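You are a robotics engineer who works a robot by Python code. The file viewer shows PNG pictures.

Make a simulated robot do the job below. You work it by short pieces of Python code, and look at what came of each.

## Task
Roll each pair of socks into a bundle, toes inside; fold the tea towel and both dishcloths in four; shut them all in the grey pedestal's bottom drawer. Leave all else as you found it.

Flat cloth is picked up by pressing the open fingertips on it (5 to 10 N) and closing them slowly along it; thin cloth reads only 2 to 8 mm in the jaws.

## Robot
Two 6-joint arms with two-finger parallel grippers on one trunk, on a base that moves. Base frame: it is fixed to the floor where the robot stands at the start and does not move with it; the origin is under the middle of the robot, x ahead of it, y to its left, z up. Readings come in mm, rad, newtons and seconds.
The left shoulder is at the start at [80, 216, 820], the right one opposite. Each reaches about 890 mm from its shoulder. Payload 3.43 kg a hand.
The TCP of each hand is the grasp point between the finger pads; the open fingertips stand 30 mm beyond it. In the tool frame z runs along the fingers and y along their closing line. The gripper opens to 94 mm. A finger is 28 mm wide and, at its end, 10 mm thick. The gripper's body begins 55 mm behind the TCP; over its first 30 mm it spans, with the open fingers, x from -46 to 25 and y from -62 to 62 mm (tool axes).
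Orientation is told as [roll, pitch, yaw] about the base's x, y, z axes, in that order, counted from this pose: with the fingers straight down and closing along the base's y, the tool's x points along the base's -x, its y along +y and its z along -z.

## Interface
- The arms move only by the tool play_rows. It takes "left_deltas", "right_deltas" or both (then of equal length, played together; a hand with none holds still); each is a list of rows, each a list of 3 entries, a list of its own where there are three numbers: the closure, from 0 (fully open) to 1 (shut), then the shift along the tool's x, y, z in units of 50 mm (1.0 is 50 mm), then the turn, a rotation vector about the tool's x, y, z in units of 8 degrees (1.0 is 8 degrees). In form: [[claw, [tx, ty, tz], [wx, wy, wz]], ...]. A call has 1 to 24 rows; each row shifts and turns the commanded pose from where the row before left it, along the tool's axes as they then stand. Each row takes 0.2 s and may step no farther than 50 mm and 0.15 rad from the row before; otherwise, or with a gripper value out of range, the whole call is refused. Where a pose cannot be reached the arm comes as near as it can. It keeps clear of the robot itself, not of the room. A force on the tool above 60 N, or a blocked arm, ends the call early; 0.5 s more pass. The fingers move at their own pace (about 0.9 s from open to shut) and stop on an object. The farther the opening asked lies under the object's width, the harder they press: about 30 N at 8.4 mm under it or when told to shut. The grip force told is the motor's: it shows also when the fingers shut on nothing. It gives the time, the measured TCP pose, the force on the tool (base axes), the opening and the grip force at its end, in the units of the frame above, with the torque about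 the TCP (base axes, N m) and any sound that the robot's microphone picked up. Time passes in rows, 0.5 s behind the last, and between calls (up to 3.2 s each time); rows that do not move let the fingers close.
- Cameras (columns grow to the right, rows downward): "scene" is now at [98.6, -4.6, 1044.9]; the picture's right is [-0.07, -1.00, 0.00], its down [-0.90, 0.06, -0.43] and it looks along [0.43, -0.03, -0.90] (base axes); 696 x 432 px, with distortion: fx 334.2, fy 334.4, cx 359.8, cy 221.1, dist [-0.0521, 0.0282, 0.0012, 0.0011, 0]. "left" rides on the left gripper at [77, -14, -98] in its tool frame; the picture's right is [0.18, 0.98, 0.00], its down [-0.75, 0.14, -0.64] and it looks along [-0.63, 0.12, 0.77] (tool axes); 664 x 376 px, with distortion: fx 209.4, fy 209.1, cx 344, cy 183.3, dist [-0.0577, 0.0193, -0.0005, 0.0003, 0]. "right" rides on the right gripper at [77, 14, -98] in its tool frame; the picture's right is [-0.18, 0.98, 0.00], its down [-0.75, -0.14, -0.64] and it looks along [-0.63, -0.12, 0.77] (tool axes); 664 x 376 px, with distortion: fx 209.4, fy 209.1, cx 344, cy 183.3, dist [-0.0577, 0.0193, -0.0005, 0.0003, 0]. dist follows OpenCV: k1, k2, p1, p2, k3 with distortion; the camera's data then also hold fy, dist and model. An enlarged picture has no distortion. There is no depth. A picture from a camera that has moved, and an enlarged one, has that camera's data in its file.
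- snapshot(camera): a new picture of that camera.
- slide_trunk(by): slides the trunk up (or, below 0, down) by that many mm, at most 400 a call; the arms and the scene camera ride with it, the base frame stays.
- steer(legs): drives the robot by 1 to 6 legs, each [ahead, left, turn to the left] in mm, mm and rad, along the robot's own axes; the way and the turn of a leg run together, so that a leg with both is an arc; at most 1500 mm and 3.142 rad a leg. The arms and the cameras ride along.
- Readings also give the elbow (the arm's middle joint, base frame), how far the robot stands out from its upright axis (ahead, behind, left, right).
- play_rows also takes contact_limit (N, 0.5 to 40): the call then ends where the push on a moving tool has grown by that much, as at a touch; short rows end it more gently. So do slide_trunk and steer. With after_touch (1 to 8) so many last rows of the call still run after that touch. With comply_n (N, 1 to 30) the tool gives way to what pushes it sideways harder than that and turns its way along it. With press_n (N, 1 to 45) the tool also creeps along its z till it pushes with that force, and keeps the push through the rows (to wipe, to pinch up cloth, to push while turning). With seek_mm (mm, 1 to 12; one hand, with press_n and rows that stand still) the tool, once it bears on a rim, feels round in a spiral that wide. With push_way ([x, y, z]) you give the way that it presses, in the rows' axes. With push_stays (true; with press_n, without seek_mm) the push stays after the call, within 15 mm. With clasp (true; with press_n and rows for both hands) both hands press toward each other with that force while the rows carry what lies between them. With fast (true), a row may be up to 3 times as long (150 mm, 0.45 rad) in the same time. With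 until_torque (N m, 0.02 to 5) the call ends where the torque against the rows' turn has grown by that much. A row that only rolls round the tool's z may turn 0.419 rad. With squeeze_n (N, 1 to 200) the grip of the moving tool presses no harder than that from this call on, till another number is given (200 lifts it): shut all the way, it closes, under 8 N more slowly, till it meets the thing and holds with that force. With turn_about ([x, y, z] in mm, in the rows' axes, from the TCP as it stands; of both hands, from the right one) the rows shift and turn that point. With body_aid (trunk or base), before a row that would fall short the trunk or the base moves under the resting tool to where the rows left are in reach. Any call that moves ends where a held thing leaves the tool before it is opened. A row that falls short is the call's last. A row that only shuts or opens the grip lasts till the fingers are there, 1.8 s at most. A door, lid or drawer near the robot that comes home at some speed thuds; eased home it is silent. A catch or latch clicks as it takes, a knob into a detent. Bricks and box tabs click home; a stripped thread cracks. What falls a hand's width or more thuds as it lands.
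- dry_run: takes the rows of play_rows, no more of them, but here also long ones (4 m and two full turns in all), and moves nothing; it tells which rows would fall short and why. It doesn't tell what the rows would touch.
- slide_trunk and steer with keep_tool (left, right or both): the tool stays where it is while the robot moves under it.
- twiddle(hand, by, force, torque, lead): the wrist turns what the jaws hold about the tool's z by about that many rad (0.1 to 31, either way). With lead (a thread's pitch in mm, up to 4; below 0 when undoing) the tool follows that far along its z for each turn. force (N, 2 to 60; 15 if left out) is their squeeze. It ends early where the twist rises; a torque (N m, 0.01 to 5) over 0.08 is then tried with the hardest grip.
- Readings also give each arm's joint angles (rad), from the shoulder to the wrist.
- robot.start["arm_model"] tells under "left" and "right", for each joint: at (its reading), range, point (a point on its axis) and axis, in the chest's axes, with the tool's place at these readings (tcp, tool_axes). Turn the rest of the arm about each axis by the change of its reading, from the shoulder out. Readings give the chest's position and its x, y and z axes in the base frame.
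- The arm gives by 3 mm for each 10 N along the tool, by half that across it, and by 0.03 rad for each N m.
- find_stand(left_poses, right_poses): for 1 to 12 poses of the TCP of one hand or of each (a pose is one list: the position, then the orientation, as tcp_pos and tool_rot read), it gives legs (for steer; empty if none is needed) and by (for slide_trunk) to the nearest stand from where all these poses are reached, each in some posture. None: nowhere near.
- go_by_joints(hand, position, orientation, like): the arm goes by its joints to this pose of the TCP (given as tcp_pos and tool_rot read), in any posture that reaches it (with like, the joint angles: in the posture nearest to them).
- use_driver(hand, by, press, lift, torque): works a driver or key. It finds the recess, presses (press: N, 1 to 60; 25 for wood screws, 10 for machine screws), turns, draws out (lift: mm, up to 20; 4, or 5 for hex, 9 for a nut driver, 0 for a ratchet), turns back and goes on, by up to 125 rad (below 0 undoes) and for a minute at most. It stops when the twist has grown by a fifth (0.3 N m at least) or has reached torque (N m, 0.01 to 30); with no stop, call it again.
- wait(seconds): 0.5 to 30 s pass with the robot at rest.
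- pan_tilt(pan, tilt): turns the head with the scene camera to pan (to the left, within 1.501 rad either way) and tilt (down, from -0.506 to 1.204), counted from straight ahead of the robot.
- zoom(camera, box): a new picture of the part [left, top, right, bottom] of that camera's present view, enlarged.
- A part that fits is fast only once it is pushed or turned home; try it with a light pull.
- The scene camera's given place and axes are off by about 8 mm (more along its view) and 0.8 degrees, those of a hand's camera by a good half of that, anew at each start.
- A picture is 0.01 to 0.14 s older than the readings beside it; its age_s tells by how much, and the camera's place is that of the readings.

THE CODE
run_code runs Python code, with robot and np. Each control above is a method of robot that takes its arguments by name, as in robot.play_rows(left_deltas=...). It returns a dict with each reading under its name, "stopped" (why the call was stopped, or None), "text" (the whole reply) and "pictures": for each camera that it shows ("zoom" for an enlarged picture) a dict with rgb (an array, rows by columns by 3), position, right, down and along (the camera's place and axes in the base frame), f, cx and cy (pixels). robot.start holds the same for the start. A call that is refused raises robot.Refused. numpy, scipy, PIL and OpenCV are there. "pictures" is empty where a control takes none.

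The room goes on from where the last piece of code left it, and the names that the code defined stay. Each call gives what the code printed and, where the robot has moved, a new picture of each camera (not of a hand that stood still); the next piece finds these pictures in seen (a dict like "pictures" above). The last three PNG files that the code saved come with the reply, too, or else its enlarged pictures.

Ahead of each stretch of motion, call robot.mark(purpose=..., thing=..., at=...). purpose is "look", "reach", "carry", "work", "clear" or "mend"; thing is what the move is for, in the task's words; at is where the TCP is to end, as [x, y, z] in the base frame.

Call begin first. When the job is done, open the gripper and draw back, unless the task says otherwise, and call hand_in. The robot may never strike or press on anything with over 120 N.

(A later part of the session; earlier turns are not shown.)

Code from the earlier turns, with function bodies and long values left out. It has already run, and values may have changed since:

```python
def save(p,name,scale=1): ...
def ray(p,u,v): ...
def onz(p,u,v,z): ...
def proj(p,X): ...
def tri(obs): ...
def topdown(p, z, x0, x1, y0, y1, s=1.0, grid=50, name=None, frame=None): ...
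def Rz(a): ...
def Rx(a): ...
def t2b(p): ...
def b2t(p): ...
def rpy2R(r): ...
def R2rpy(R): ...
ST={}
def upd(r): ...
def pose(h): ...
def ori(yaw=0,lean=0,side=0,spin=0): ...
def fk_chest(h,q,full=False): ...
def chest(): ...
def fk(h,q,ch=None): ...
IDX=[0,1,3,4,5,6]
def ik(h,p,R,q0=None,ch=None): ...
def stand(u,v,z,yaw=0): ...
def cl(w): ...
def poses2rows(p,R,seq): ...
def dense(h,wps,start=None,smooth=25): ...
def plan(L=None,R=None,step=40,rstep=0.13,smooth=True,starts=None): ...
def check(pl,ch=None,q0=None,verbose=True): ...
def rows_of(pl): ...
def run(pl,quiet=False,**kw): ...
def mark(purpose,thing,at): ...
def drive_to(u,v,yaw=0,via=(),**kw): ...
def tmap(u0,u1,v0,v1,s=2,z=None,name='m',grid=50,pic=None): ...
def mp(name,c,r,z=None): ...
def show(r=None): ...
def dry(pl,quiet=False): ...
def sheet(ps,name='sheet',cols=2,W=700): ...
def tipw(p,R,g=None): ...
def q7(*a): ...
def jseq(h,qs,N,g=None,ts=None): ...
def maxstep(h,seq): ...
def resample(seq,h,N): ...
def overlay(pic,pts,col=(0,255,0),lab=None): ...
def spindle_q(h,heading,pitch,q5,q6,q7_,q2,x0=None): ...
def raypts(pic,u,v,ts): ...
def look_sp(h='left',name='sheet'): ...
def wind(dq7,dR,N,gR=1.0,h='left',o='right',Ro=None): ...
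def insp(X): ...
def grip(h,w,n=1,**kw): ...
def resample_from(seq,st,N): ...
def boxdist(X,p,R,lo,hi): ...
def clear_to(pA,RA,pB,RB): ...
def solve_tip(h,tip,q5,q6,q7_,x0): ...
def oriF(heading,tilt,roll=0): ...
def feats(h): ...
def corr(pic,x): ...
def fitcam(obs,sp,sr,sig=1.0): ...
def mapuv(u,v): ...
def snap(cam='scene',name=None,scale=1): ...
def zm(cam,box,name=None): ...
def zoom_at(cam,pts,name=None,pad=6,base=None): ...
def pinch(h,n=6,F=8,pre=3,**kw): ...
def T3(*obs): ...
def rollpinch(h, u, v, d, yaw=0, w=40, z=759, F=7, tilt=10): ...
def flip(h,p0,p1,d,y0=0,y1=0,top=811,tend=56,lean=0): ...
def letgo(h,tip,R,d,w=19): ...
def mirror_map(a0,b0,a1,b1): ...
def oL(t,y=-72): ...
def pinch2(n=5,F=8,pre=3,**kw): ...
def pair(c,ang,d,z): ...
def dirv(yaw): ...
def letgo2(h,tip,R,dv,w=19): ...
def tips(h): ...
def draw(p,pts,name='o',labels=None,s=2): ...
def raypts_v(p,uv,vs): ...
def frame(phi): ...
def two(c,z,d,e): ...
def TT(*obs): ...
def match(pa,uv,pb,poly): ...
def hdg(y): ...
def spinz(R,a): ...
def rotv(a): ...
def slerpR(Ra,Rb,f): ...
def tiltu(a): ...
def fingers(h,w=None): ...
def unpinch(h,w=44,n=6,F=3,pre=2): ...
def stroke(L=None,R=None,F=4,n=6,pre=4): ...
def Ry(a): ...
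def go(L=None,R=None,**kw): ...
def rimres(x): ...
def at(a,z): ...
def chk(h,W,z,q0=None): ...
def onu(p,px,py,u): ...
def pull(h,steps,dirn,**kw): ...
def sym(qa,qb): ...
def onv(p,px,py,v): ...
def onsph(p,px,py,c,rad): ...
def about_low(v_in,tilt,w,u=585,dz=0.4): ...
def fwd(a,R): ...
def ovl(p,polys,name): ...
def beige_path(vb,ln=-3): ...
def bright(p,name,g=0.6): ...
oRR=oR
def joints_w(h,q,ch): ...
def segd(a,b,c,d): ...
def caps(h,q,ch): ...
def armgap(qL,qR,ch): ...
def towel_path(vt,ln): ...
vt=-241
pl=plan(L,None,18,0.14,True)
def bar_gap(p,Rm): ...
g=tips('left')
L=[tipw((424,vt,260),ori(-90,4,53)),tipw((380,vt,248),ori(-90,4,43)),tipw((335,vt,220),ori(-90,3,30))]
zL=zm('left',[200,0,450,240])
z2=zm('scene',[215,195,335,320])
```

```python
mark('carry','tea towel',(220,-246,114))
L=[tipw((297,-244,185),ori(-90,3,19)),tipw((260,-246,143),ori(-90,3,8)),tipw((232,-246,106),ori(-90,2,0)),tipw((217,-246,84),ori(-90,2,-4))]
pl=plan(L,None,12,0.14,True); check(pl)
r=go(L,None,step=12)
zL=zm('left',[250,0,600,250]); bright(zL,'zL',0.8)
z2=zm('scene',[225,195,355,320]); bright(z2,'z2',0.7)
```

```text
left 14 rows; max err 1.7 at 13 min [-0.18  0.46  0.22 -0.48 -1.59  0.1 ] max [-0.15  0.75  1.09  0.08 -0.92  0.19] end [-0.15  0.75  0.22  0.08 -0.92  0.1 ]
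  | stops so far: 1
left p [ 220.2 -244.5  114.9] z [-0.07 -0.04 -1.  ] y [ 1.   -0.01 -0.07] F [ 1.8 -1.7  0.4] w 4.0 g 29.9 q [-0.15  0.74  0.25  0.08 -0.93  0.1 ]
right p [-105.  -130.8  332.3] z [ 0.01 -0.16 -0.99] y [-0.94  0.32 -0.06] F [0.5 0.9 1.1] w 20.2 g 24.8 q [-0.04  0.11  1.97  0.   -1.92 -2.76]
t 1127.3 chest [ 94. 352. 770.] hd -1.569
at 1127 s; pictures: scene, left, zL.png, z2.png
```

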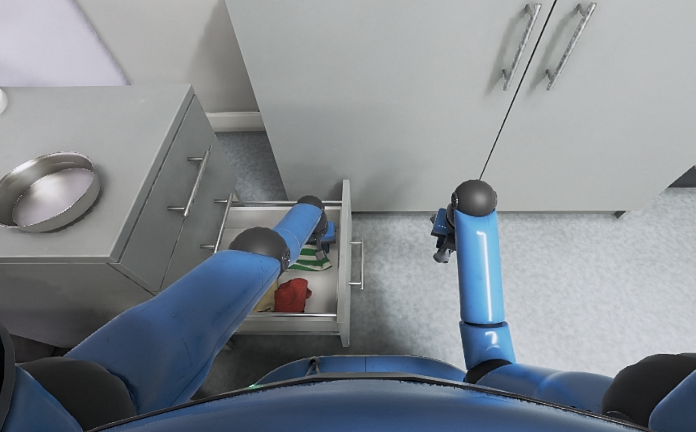

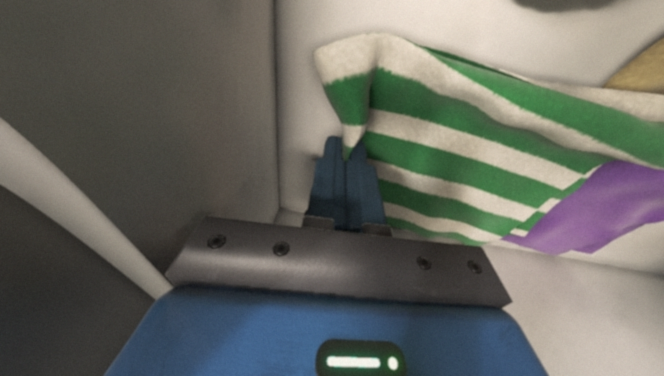

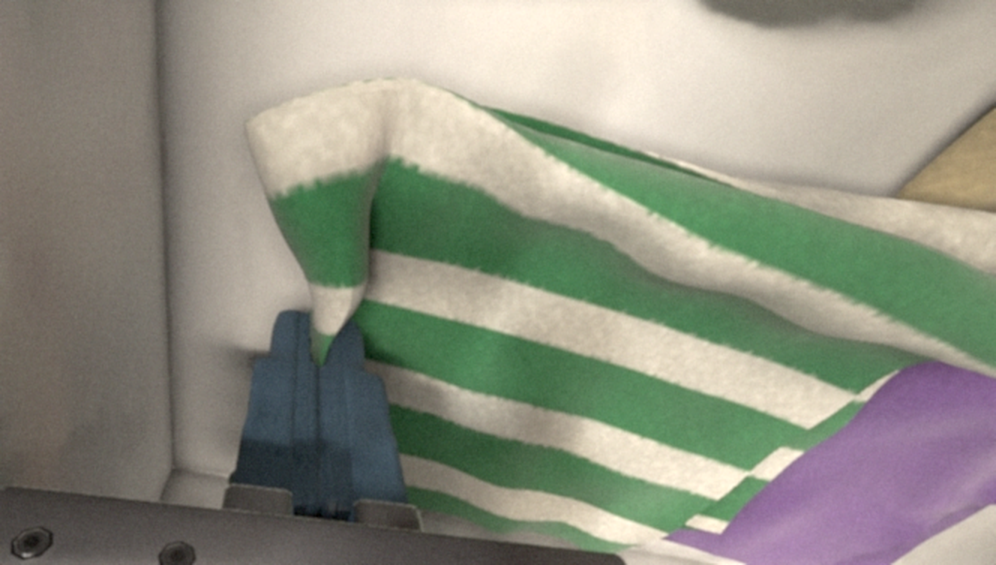

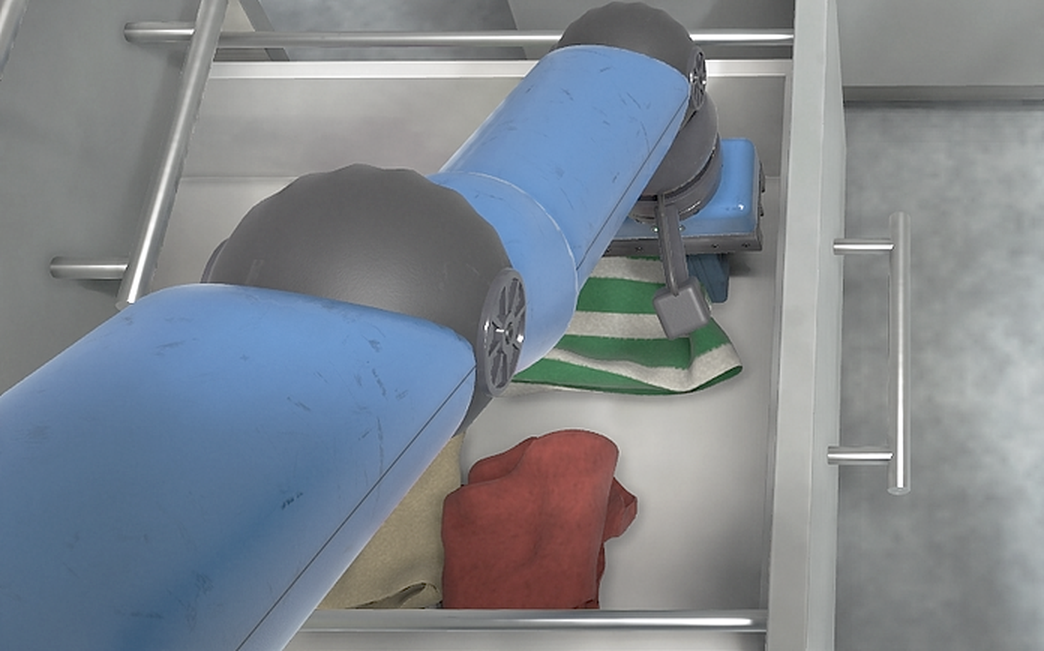

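```python
mark('clear','tea towel',(265,-235,250))
Rr=ori(-90,3,-4)
L=[tipw((218,-246,86),Rr,cl(14)),tipw((219,-246,87),Rr,cl(24)),tipw((220,-246,89),Rr,cl(34)),tipw((221,-246,94),Rr,cl(40))]
r=go(L,None,step=10,smooth=False,quiet=True)
L=[tipw((226,-246,130),ori(-90,3,-2),cl(40)),tipw((248,-243,185),ori(-90,3,2),cl(40)),tipw((270,-240,235),ori(-90,4,6),cl(40))]
r=go(L,None,step=22)
zL=zm('left',[260,10,470,190]); bright(zL,'zL',0.8)
z2=zm('scene',[225,195,355,320]); bright(z2,'z2',0.7)
```

```text
| stops so far: 1
left p [ 268.1 -237.   264.1] z [ 0.09 -0.07 -0.99] y [1.   0.01 0.09] F [0.1 0.8 1.5] w 40.0 g 0.1 q [-0.12  0.41  1.32 -0.1  -1.67  0.11]
right p [-105.1 -130.8  332.2] z [ 0.01 -0.16 -0.99] y [-0.94  0.32 -0.06] F [0.6 0.3 0.8] w 20.2 g 24.5 q [-0.04  0.11  1.97 -0.   -1.92 -2.76]
t 1129.9 chest [ 94. 352. 770.] hd -1.569
at 1130 s; pictures: scene, left, zL.png, z2.png
```

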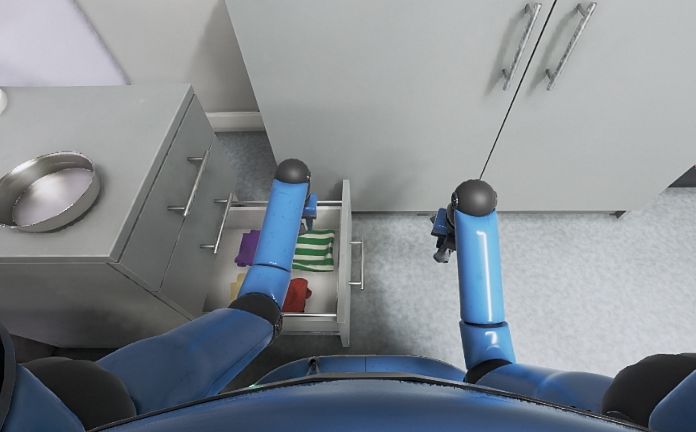

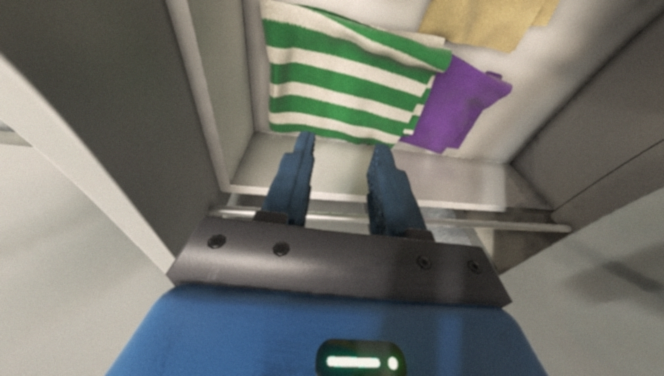

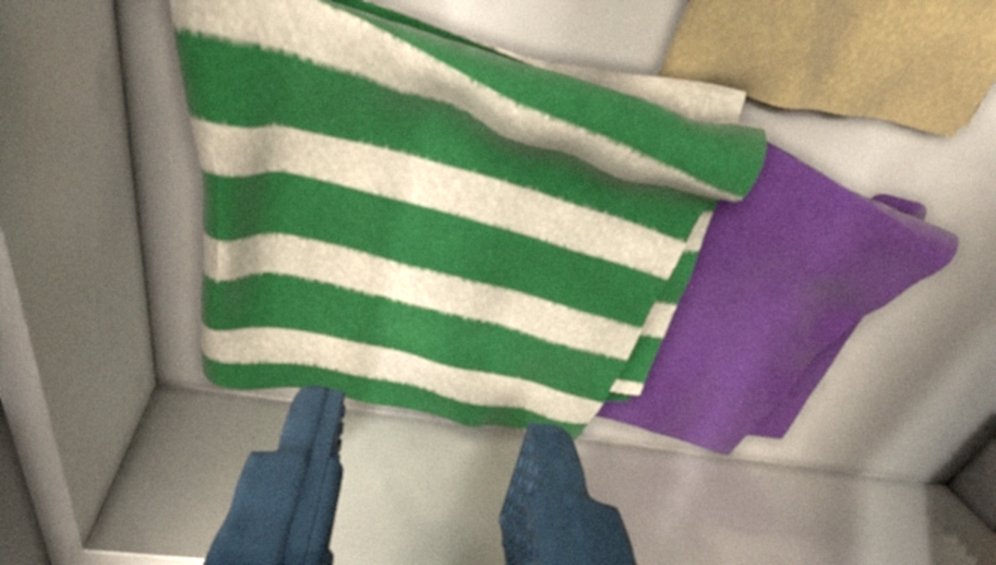

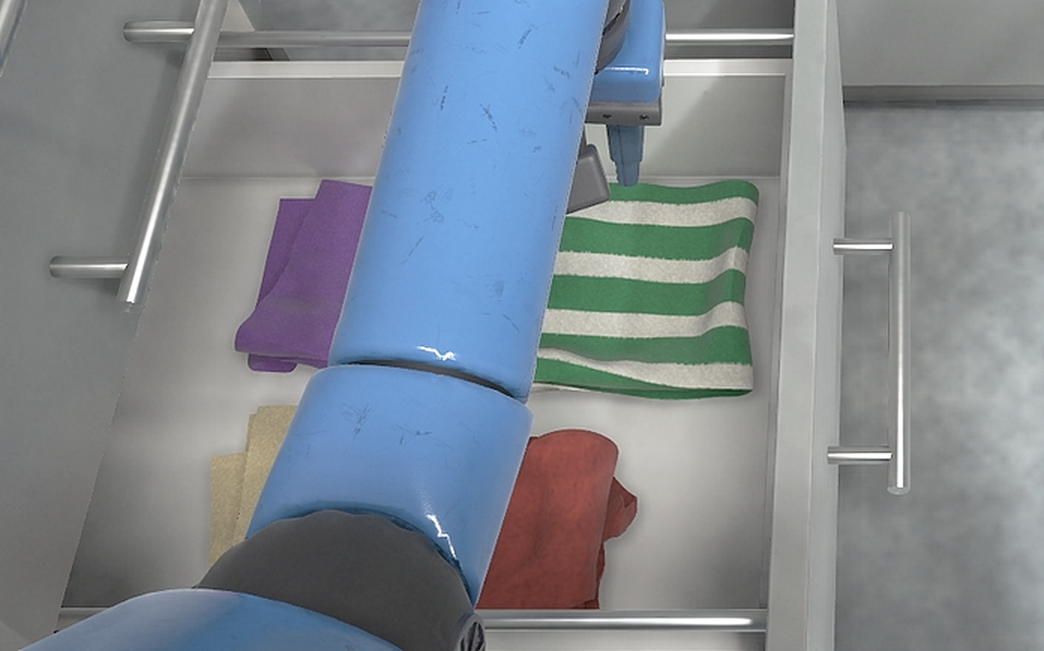

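```python
z3=zm('left',[380,20,470,160]); bright(z3,'z3',0.8)
qL0=np.array(ST['left_joint angles']); qR0=np.array(ST['right_joint angles']); ch=chest()
qP=q7(0.12,0.02,2.48,0,-1.12,0.0); qM=q7(0.0,0.22,1.95,-0.05,-1.5,0.05)
N=19
sL=jseq('left',[qL0,qM,qP,qP],N,g=cl(40),ts=[0,0.36,0.8,1.0]); print(maxstep('left',sL))
Rw=[tipw((-20,-120,318),oRR(76,12,2)),tipw((110,-100,325),oRR(85,9,0)),tipw((205,-88,315),oRR(90,7,-2)),tipw((226,-86,265),oRR(90,6,-4))]
sR=resample(plan(None,Rw,12,0.05,True)['right'],'right',N); print(maxstep('right',sR))
pl={'left':sL,'right':sR}; check(pl); print(dry(pl,True))
qL,qR=qL0,qR0
for a,b in zip(sL,sR):
    qL,_=ik('left',a[0],a[1],q0=qL,ch=ch); qR,_=ik('right',b[0],b[1],q0=qR,ch=ch)
    print((a[0]+30*a[1][:,2]).round(0),(b[0]+30*b[1][:,2]).round(0),armgap(qL,qR,ch),bar_gap(a[0],a[1]))
```

```text
(np.float64(28.5), np.float64(0.09))
(np.float64(19.6), np.float64(0.025))
left 19 rows; max err 0.0 at 0 min [-0.11  0.02  1.41 -0.1  -1.65  0.  ] max [ 0.12  0.39  2.48 -0.   -1.12  0.1 ] end [ 0.12  0.02  2.48 -0.   -1.12  0.  ]
right 19 rows; max err 0.0 at 18 min [-0.83  0.08  1.43 -0.13 -1.98 -2.74] max [-0.09  0.41  2.04 -0.   -1.81 -2.34] end [-0.83  0.41  1.43 -0.13 -1.81 -2.34]
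every row is in reach
[ 277. -250.  253.] [ -86. -132.  306.] (214, 'body', 'body') 98
[ 284. -259.  272.] [ -67. -129.  309.] (204, 'body', 'body') 88
[ 291. -266.  293.] [ -48. -125.  313.] (194, 'body', 'body') 80
[ 299. -270.  316.] [ -29. -122.  316.] (184, 'body', 'body') 73
[ 307. -273.  340.] [ -10. -118.  319.] (173, 'body', 'body') 68
[ 315. -273.  366.] [  10. -115.  320.] (161, 'body', 'body') 58
[ 323. -271.  392.] [  29. -112.  321.] (150, 'body', 'body') 49
[ 329. -272.  414.] [  48. -110.  322.] (139, 'body', 'body') 42
[ 335. -270.  436.] [  67. -107.  323.] (129, 'body', 'body') 35
[ 342. -267.  460.] [  86. -104.  324.] (120, 'body', 'body') 30
[ 348. -262.  485.] [ 106. -101.  325.] (114, 'body', 'body') 26
[ 353. -255.  510.] [125. -98. 323.] (105, 'body', 'fore') 22
[ 359. -246.  537.] [144. -96. 321.] (86, 'body', 'fore') 29
[ 364. -234.  563.] [163. -93. 319.] (70, 'body', 'fore') 43
[ 368. -221.  590.] [182. -91. 317.] (56, 'body', 'fore') 61
[ 369. -218.  596.] [200. -89. 314.] (43, 'body', 'fore') 65
[ 369. -218.  596.] [211. -87. 301.] (41, 'body', 'fore') 65
[ 369. -218.  596.] [218. -87. 283.] (45, 'cam', 'fore') 65
[ 369. -218.  596.] [226. -86. 265.] (41, 'cam', 'fore') 65
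at 1130 s; pictures: scene, z3.png
```

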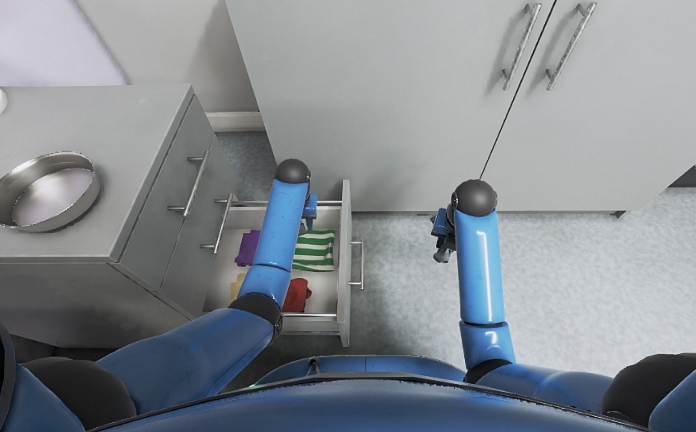

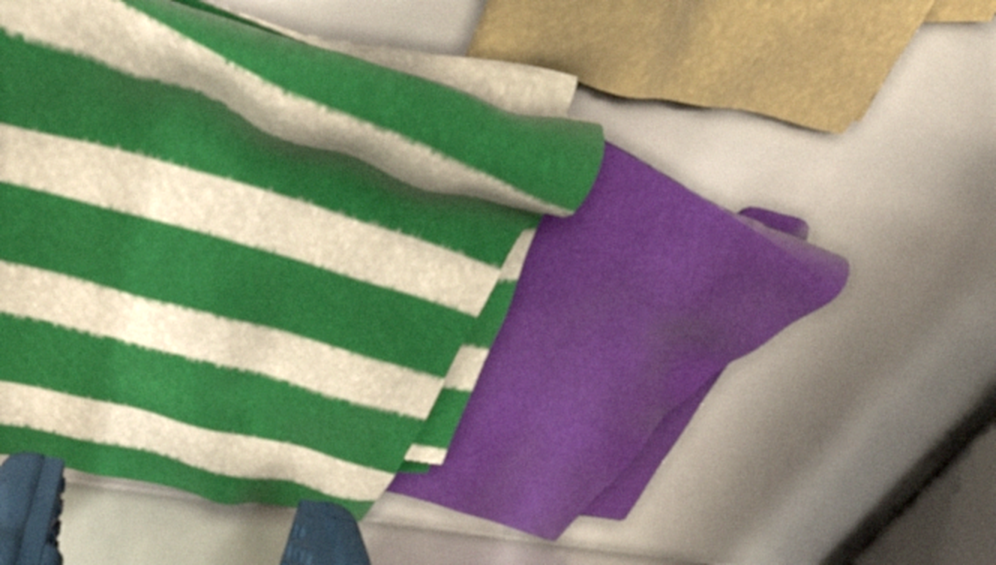

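```python
zT3=z3; zTL=zL
mark('carry','grey socks',(225,-80,108))
r=run(pl,True)
z2=zm('scene',[225,205,355,330]); bright(z2,'z2',0.7); zTS=z2
z1=zm('right',[150,0,500,230]); bright(z1,'z1',0.8)
```

```text
at 1134 s; pictures: scene, right, left, z2.png, z1.png
```

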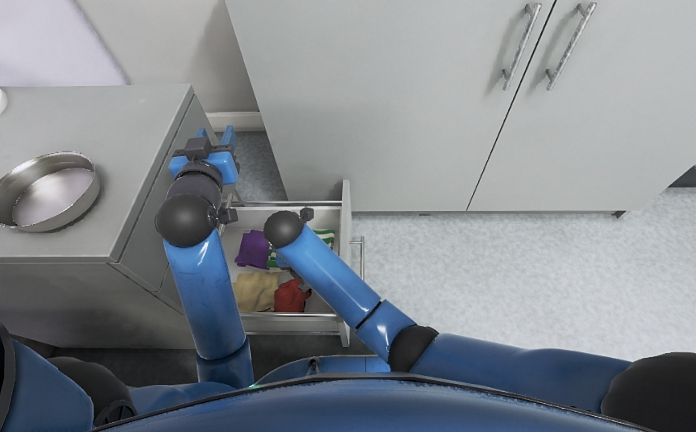

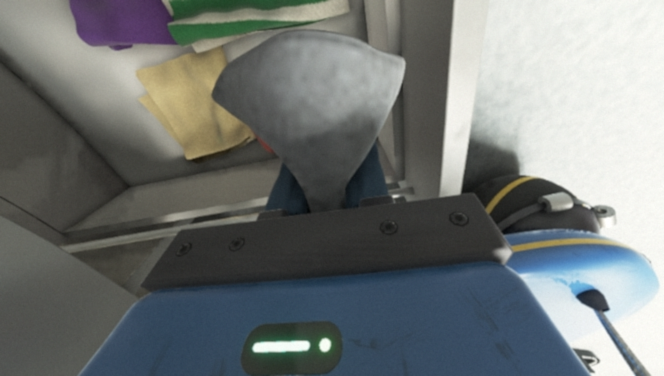

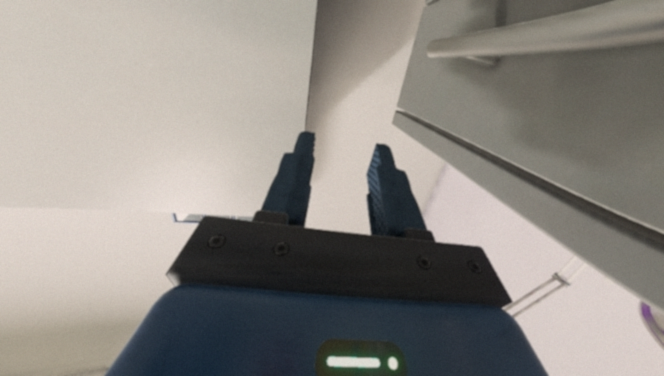

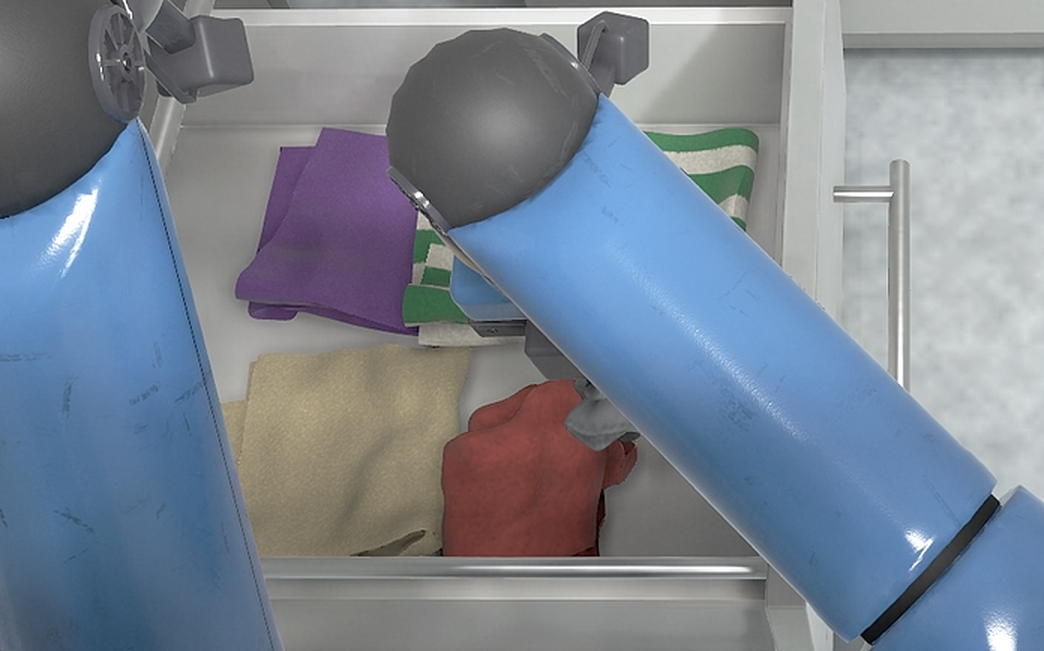

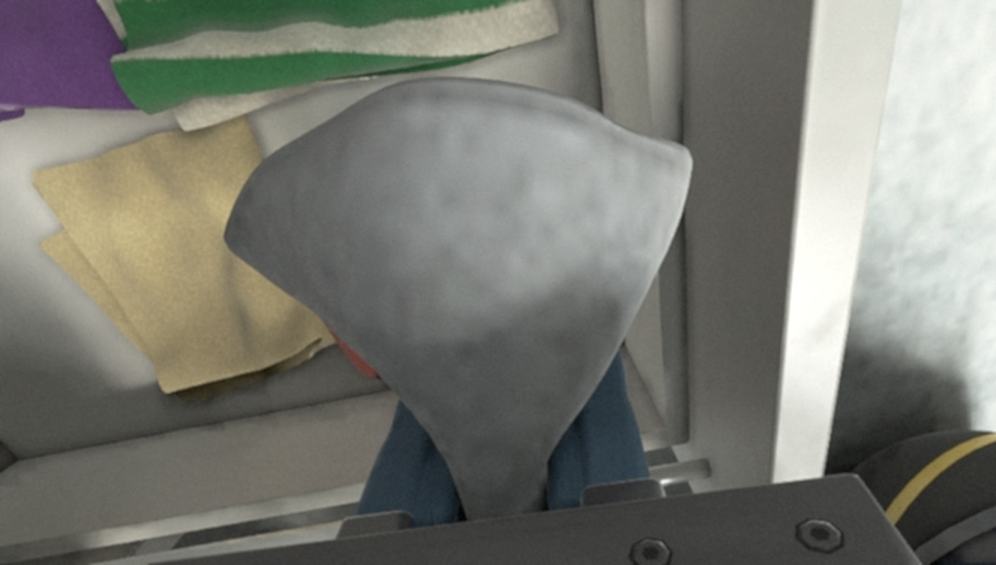

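```python
print('towel loop',TT((zT3,570/1.5,214/1.5),(z1,112/1.5,58/1.5)),TT((zT3,603/1.5,128/1.5),(z2,404/1.5,322/1.5)))
Rw=[tipw((223,-85,170),oRR(90,5,-4)),tipw((221,-83,100),oRR(90,5,-4)),tipw((221,-83,79),oRR(90,5,-4))]
pl=plan(None,Rw,16,0.14,True); check(pl)
r=go(None,Rw,step=16)
z2=zm('scene',[265,235,355,330]); bright(z2,'z2',0.7)
z1=zm('right',[150,0,500,230]); bright(z1,'z1',0.8)
```

```text
towel loop (array([ 483.187, -231.707,  -52.74 ]), 0.9) (array([ 393.536, -181.096,   96.2  ]), 0.1)
right 12 rows; max err 0.0 at 11 min [-0.83  0.4   0.61 -0.12 -1.77 -2.33] max [-0.82  0.54  1.39 -0.11 -1.14 -2.27] end [-0.82  0.54  0.61 -0.12 -1.14 -2.27]
  | stops so far: 1
left p [ 364.  -190.7  602.2] z [ 0.12 -0.97 -0.19] y [0.99 0.12 0.  ] F [1.5 0.4 1.4] w 40.0 g 0.1 q [ 0.12  0.03  2.48 -0.   -1.13 -0.  ]
right p [222.2 -80.6 109.4] z [-0.07 -0.09 -0.99] y [-1.    0.    0.07] F [0.4 0.  3.2] w 20.2 g 24.7 q [-0.82  0.53  0.63 -0.13 -1.15 -2.27]
t 1136.9 chest [ 94. 353. 770.] hd -1.569
at 1137 s; pictures: scene, right, z2.png, z1.png
```

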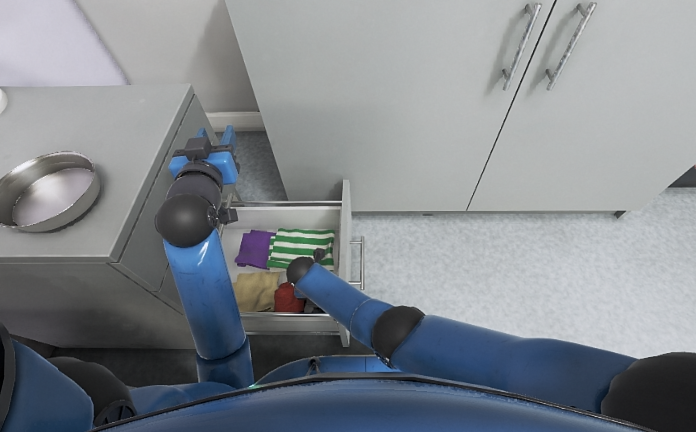

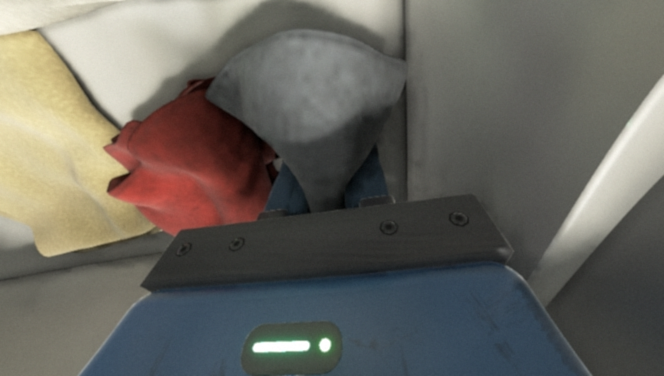

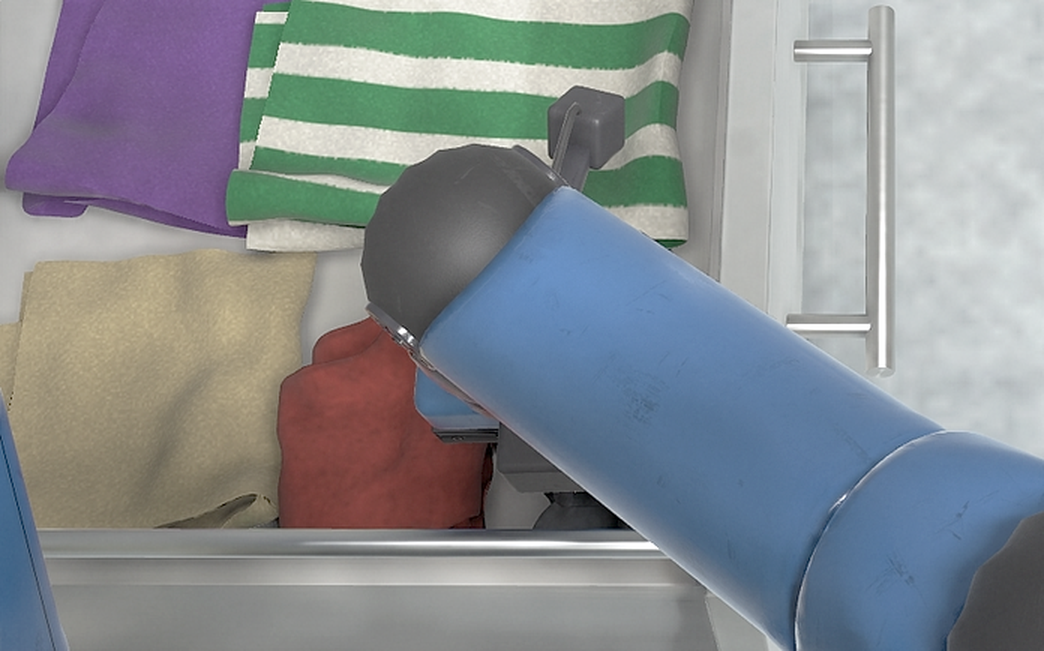

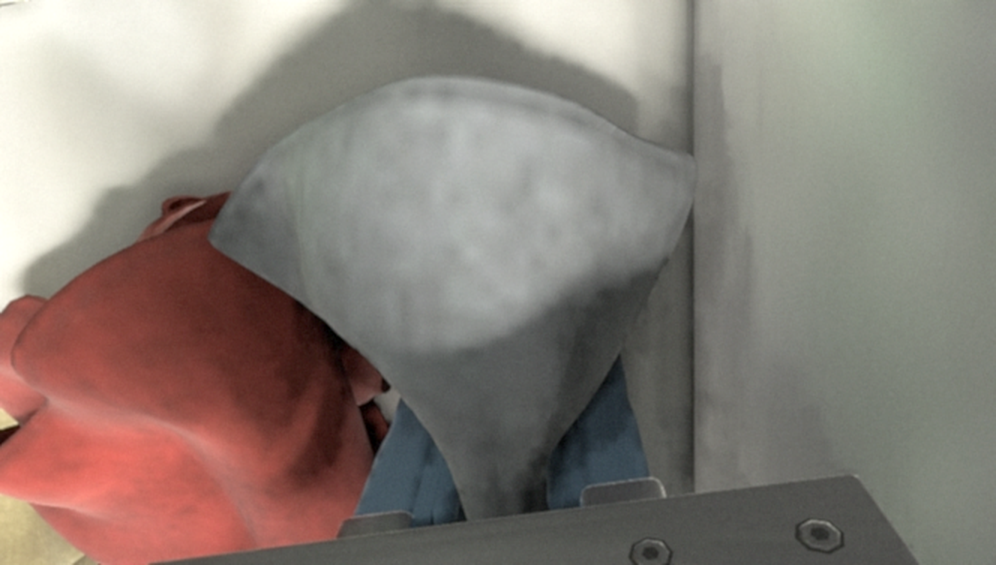

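```python
mark('clear','grey socks',(236,-86,215))
Rr=oRR(90,5,-4)
Rw=[tipw((221,-83,79),Rr,cl(32)),tipw((221,-83,79),Rr,cl(44)),tipw((221,-83,80),Rr,cl(54)),tipw((222,-83,84),Rr,cl(60)),tipw((226,-83,92),Rr,cl(68)),tipw((229,-83,100),Rr,cl(74))]
r=go(None,Rw,step=10,smooth=False,quiet=True)
z1=zm('right',[150,0,500,230]); bright(z1,'z0',0.8)
print(tips('right'),b2t(ST['right_ft_force']),ST['right_grip_width'],ST['right_finger_force'])
```

```text
[229.004 -82.461  99.069] [ 0.671  0.894 -1.7  ] 74.0 0.0
at 1139 s; pictures: scene, right, z0.png
```

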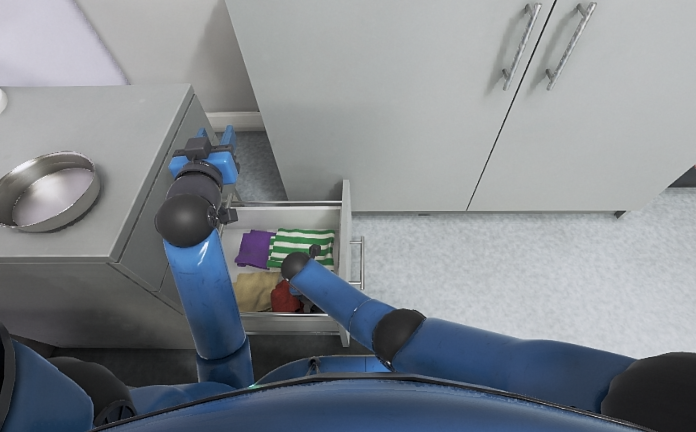

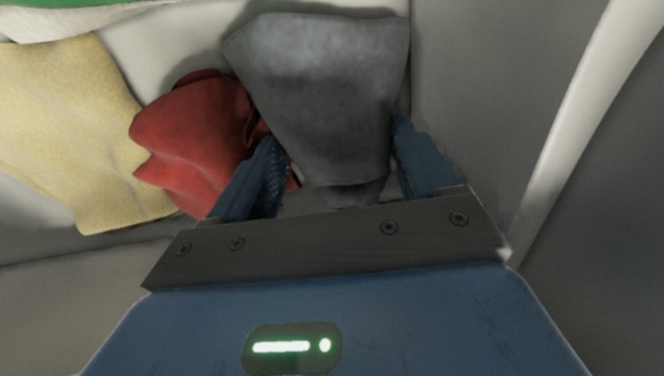

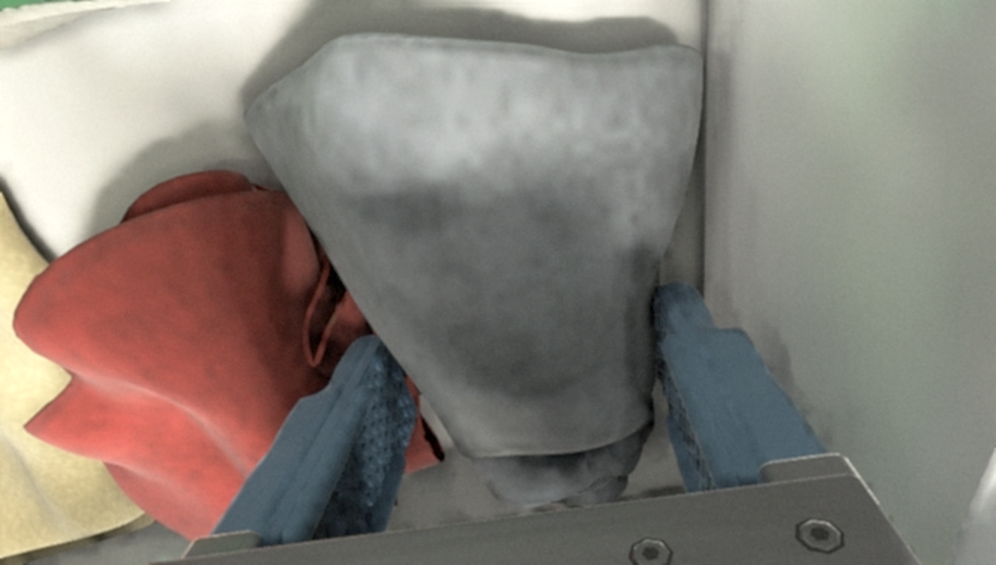

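```python
Rw=[tipw((229,-83,120),Rr,cl(76)),tipw((230,-85,160),Rr,cl(76)),tipw((229,-92,215),oRR(88,6,-3),cl(70))]
r=go(None,Rw,step=14)
z1=zm('right',[190,0,450,180]); bright(z1,'z1',0.7)
z2=zm('scene',[225,215,350,325]); bright(z2,'z2',0.7)
```

```text
| stops so far: 1
left p [ 364.  -190.6  602.1] z [ 0.12 -0.97 -0.19] y [0.99 0.12 0.  ] F [1.5 0.4 1.4] w 40.0 g 0.0 q [ 0.12  0.03  2.48 -0.   -1.13 -0.  ]
right p [230.3 -89.6 245.5] z [-0.06 -0.1  -0.99] y [-1.    0.04  0.05] F [ 0.6  0.3 -1.4] w 70.0 g 0.1 q [-0.82  0.41  1.27 -0.12 -1.65 -2.3 ]
t 1141.8 chest [ 94. 352. 770.] hd -1.569
at 1142 s; pictures: scene, right, z1.png, z2.png
```

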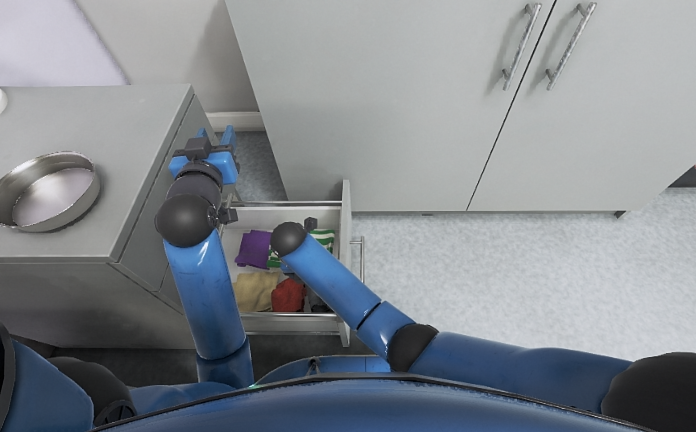

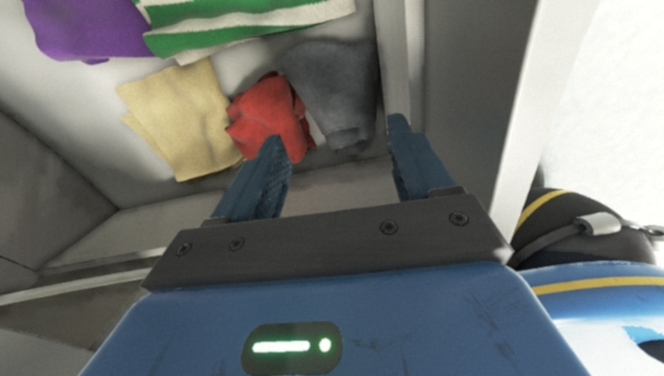

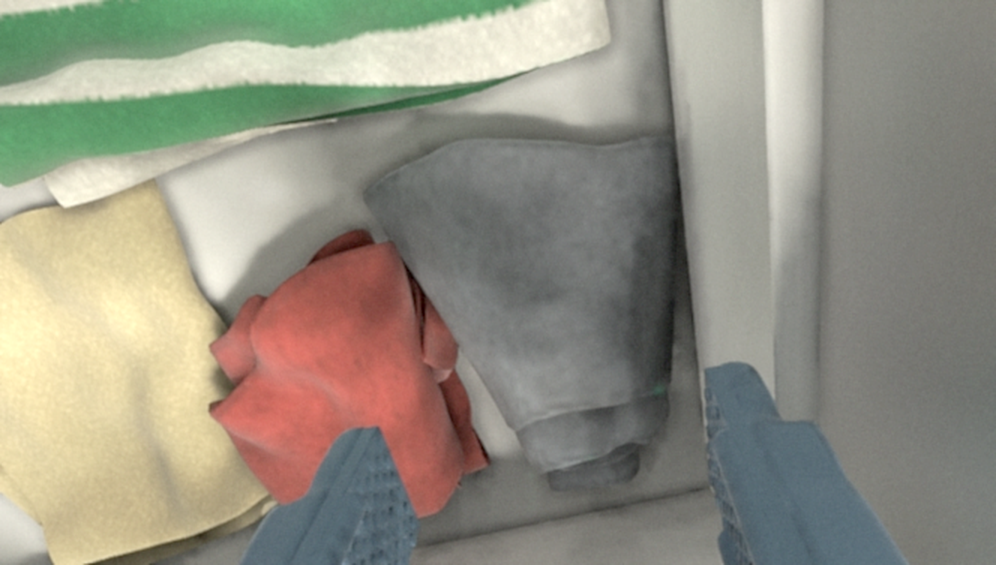

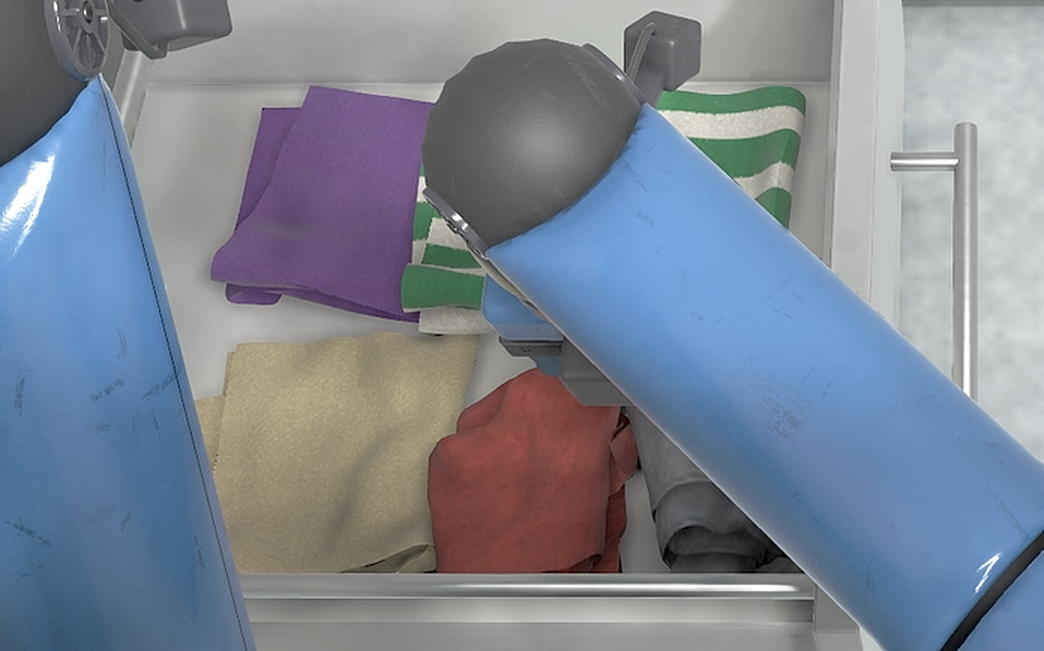

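```python
Fz=np.diag([-1.,-1,1])
def oH(ln,t): return ori(-90,ln,t)@Fz
ch=stand(93.6,352.5,745,-90); qL=np.array(ST['left_joint angles'])
for flip_ in (True,False):
    q=np.array(ST['right_joint angles']) if flip_ else q7(-0.5,0.2,1.8,0.3,-1.7,0.3)
    for t_,ln,t in [((205,-105,312),10,2),((95,-115,312),16,14),((62,-116,235),20,36),((70,-118,191),22,45),((111.2,-140.4,150.4),22,45),((275,-140.4,150.4),22,45),((440,-140.4,150.4),22,45)]:
        R_=oH(ln,t) if flip_ else ori(-90,ln,t); w=tipw(t_,R_); q,e=ik('right',w[0],w[1],q0=q,ch=ch); print(flip_,t_,q[IDX].round(2),round(e,1),armgap(qL,q,ch),bar_gap(w[0],w[1]))
zz=zm('scene',[335,225,385,300]); bright(zz,'zh',0.9)
```

```text
True (205, -105, 312) [-0.76  0.38  1.7  -0.1  -1.92 -2.42] 0.0 (40, 'body', 'fore') 166
True (95, -115, 312) [-0.47  0.11  2.04  0.09 -1.79 -2.61] 0.0 (176, 'body', 'body') 292
True (62, -116, 235) [-0.17 -0.12  1.91  0.53 -1.31 -2.86] 0.0 (289, 'body', 'body') 358
True (70, -118, 191) [-0.14 -0.14  1.72  0.72 -1.1  -3.  ] 4.4 (311, 'upper', 'upper') 370
True (111.2, -140.4, 150.4) [-0.25 -0.04  1.49  0.72 -0.93 -3.  ] 4.5 (303, 'upper', 'fore') 344
True (275, -140.4, 150.4) [-0.64  0.17  1.23  0.52 -0.65 -2.63] 0.0 (215, 'upper', 'fore') 202
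True (440, -140.4, 150.4) [-0.9   0.71  0.34  0.53 -0.23 -2.55] 0.0 (94, 'fore', 'fore') 84
False (205, -105, 312) [-0.76  0.38  1.7  -0.1  -1.92  0.72] 0.0 (40, 'body', 'fore') 166
False (95, -115, 312) [-0.47  0.11  2.04  0.09 -1.79  0.53] 0.0 (176, 'body', 'body') 292
False (62, -116, 235) [-0.17 -0.12  1.91  0.53 -1.31  0.28] 0.0 (289, 'body', 'body') 358
False (70, -118, 191) [-0.12 -0.14  1.71  0.74 -1.1   0.1 ] 0.0 (311, 'upper', 'upper') 370
False (111.2, -140.4, 150.4) [-0.24 -0.04  1.48  0.75 -0.93  0.09] 0.0 (304, 'upper', 'fore') 344
False (275, -140.4, 150.4) [-0.64  0.17  1.23  0.52 -0.65  0.51] 0.0 (215, 'upper', 'fore') 202
False (440, -140.4, 150.4) [-0.9   0.71  0.34  0.53 -0.23  0.59] 0.0 (94, 'fore', 'fore') 84
at 1142 s; pictures: zh.png
```

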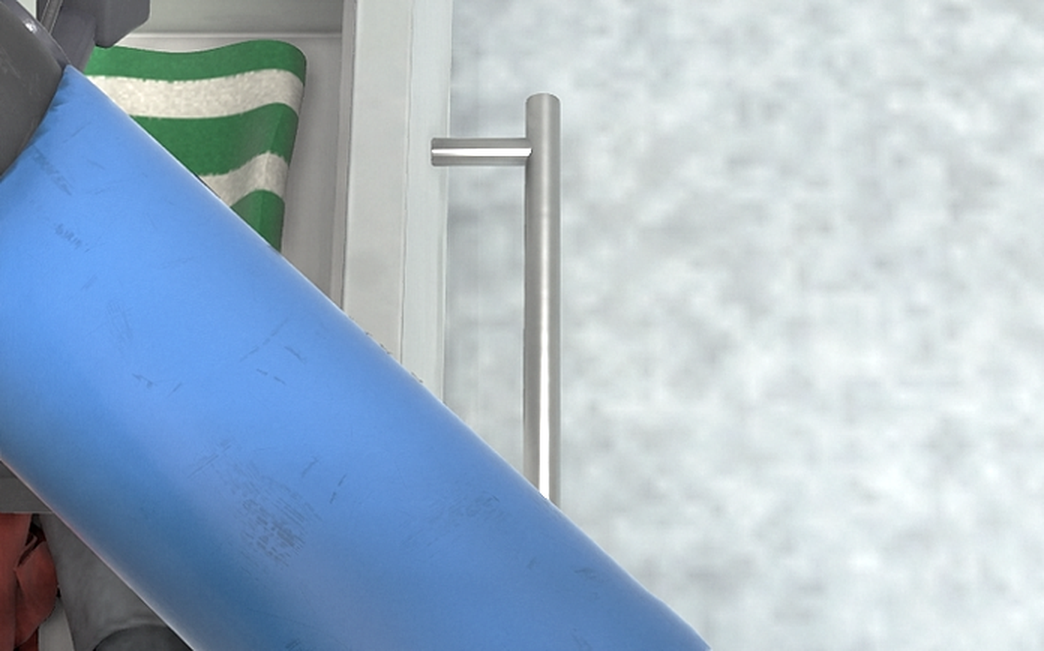

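```python
for px,py in [(543,100),(543,152),(543,300),(543,480)]: print(b2t(onz(zz,px/1.5,py/1.5,161.5)).round(1))
print('post foot',b2t(onz(zz,432/1.5,152/1.5,161.5)).round(1))
for ln in (18,22,26):
  for t in (34,37,40):
    R_=oH(ln,t); out=[]
    q=q7(-0.25,0,1.5,0.6,-1,-2.9)
    for ub,back in ((101,35),(101,0),(260,0),(429,0)):
        w=tipw(np.array([ub,-134,161.5])+(17-back)*R_[:,2],R_); q,e=ik('right',w[0],w[1],q0=q,ch=ch); out.append((q[[1,3,5,6]].round(2).tolist(),round(e,1)))
    print(ln,t,out[0],out[1],out[3])
```

```text
[ 100.5 -246.7  161.5]
[ 100.7 -226.2  161.5]
[ 101.1 -170.5  161.5]
[ 101.6 -107.3  161.5]
post foot [ 138.3 -226.7  161.5]
18 34 ([-0.04, 1.67, -1.16, -2.87], 0.0) ([0.01, 1.52, -1.06, -2.88], 0.0) ([0.83, 0.22, -0.39, -2.31], 4.2)
18 37 ([-0.05, 1.65, -1.15, -2.92], 0.0) ([0.0, 1.51, -1.05, -2.93], 0.0) ([0.81, 0.22, -0.35, -2.41], 2.6)
18 40 ([-0.05, 1.63, -1.13, -2.97], 0.0) ([0.0, 1.49, -1.03, -2.97], 0.0) ([0.8, 0.22, -0.31, -2.55], 1.6)
22 34 ([-0.08, 1.69, -1.07, -2.85], 0.0) ([-0.03, 1.55, -0.98, -2.85], 0.0) ([0.82, 0.22, -0.34, -2.11], 1.9)
22 37 ([-0.09, 1.68, -1.06, -2.9], 0.0) ([-0.03, 1.53, -0.96, -2.9], 0.0) ([0.8, 0.22, -0.29, -2.2], 0.2)
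22 40 ([-0.09, 1.66, -1.04, -2.95], 0.0) ([-0.03, 1.51, -0.94, -2.95], 0.0) ([0.74, 0.32, -0.29, -2.29], 0.0)
26 34 ([-0.12, 1.71, -0.98, -2.82], 0.0) ([-0.06, 1.56, -0.89, -2.82], 0.0) ([0.81, 0.22, -0.3, -1.85], 0.8)
26 37 ([-0.13, 1.7, -0.96, -2.87], 0.0) ([-0.06, 1.55, -0.87, -2.87], 0.0) ([0.75, 0.32, -0.3, -1.92], 0.0)
26 40 ([-0.13, 1.68, -0.94, -2.92], 0.0) ([-0.06, 1.53, -0.85, -2.93], 0.0) ([0.71, 0.36, -0.27, -1.99], 0.0)
at 1142 s; pictures: none, as the robot has not moved
```

```python
RH=oH(24,40); zt=RH[:,2]; bar=np.array([101.0,-134,161.5])
mark('reach','bottom drawer handle',tuple(bar-13*zt))
pre=bar-28*zt; dz=np.array([0,0,chest()[0][2]-745])
Rw=[tipw((218,-98,285),oH(8,0),cl(50)),tipw((178,-106,322),oH(12,5),cl(40)),tipw((105,-114,312),oH(17,16),cl(32)),tipw((76,-119,255),oH(22,32),cl(32)),tipw(pre+dz,RH,cl(32))]
pl=plan(None,Rw,22,0.14,True); check(pl)
print([ (a[0]+30*a[1][:,2]).round(0).tolist() for a in pl['right']])
r=go(None,Rw,step=22,quiet=True)
r=upd(robot.slide_trunk(by=-float(dz[2]))); print(r['stopped'],chest()[0],tips('right'))
z2=zm('scene',[215,200,385,335]); bright(z2,'z2',0.7)
z1=zm('right',[220,20,440,220]); bright(z1,'z1',0.9)
```

```text
right 15 rows; max err 0.0 at 14 min [-0.81 -0.13  1.36 -0.11 -1.84 -2.94] max [-0.22  0.39  1.99  0.6  -1.02 -2.33] end [-0.22 -0.13  1.71  0.6  -1.02 -2.94]
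[[225.0, -94.0, 237.0], [222.0, -96.0, 259.0], [217.0, -98.0, 279.0], [205.0, -100.0, 296.0], [190.0, -104.0, 310.0], [173.0, -106.0, 319.0], [153.0, -109.0, 318.0], [133.0, -111.0, 316.0], [114.0, -113.0, 311.0], [100.0, -115.0, 300.0], [91.0, -116.0, 283.0], [82.0, -118.0, 266.0], [79.0, -120.0, 247.0], [81.0, -121.0, 226.0], [85.0, -123.0, 206.0]]
None [ 93.609 352.435 744.8  ] [  84.116 -121.724  180.599]
at 1146 s; pictures: scene, right, left, z2.png, z1.png
```

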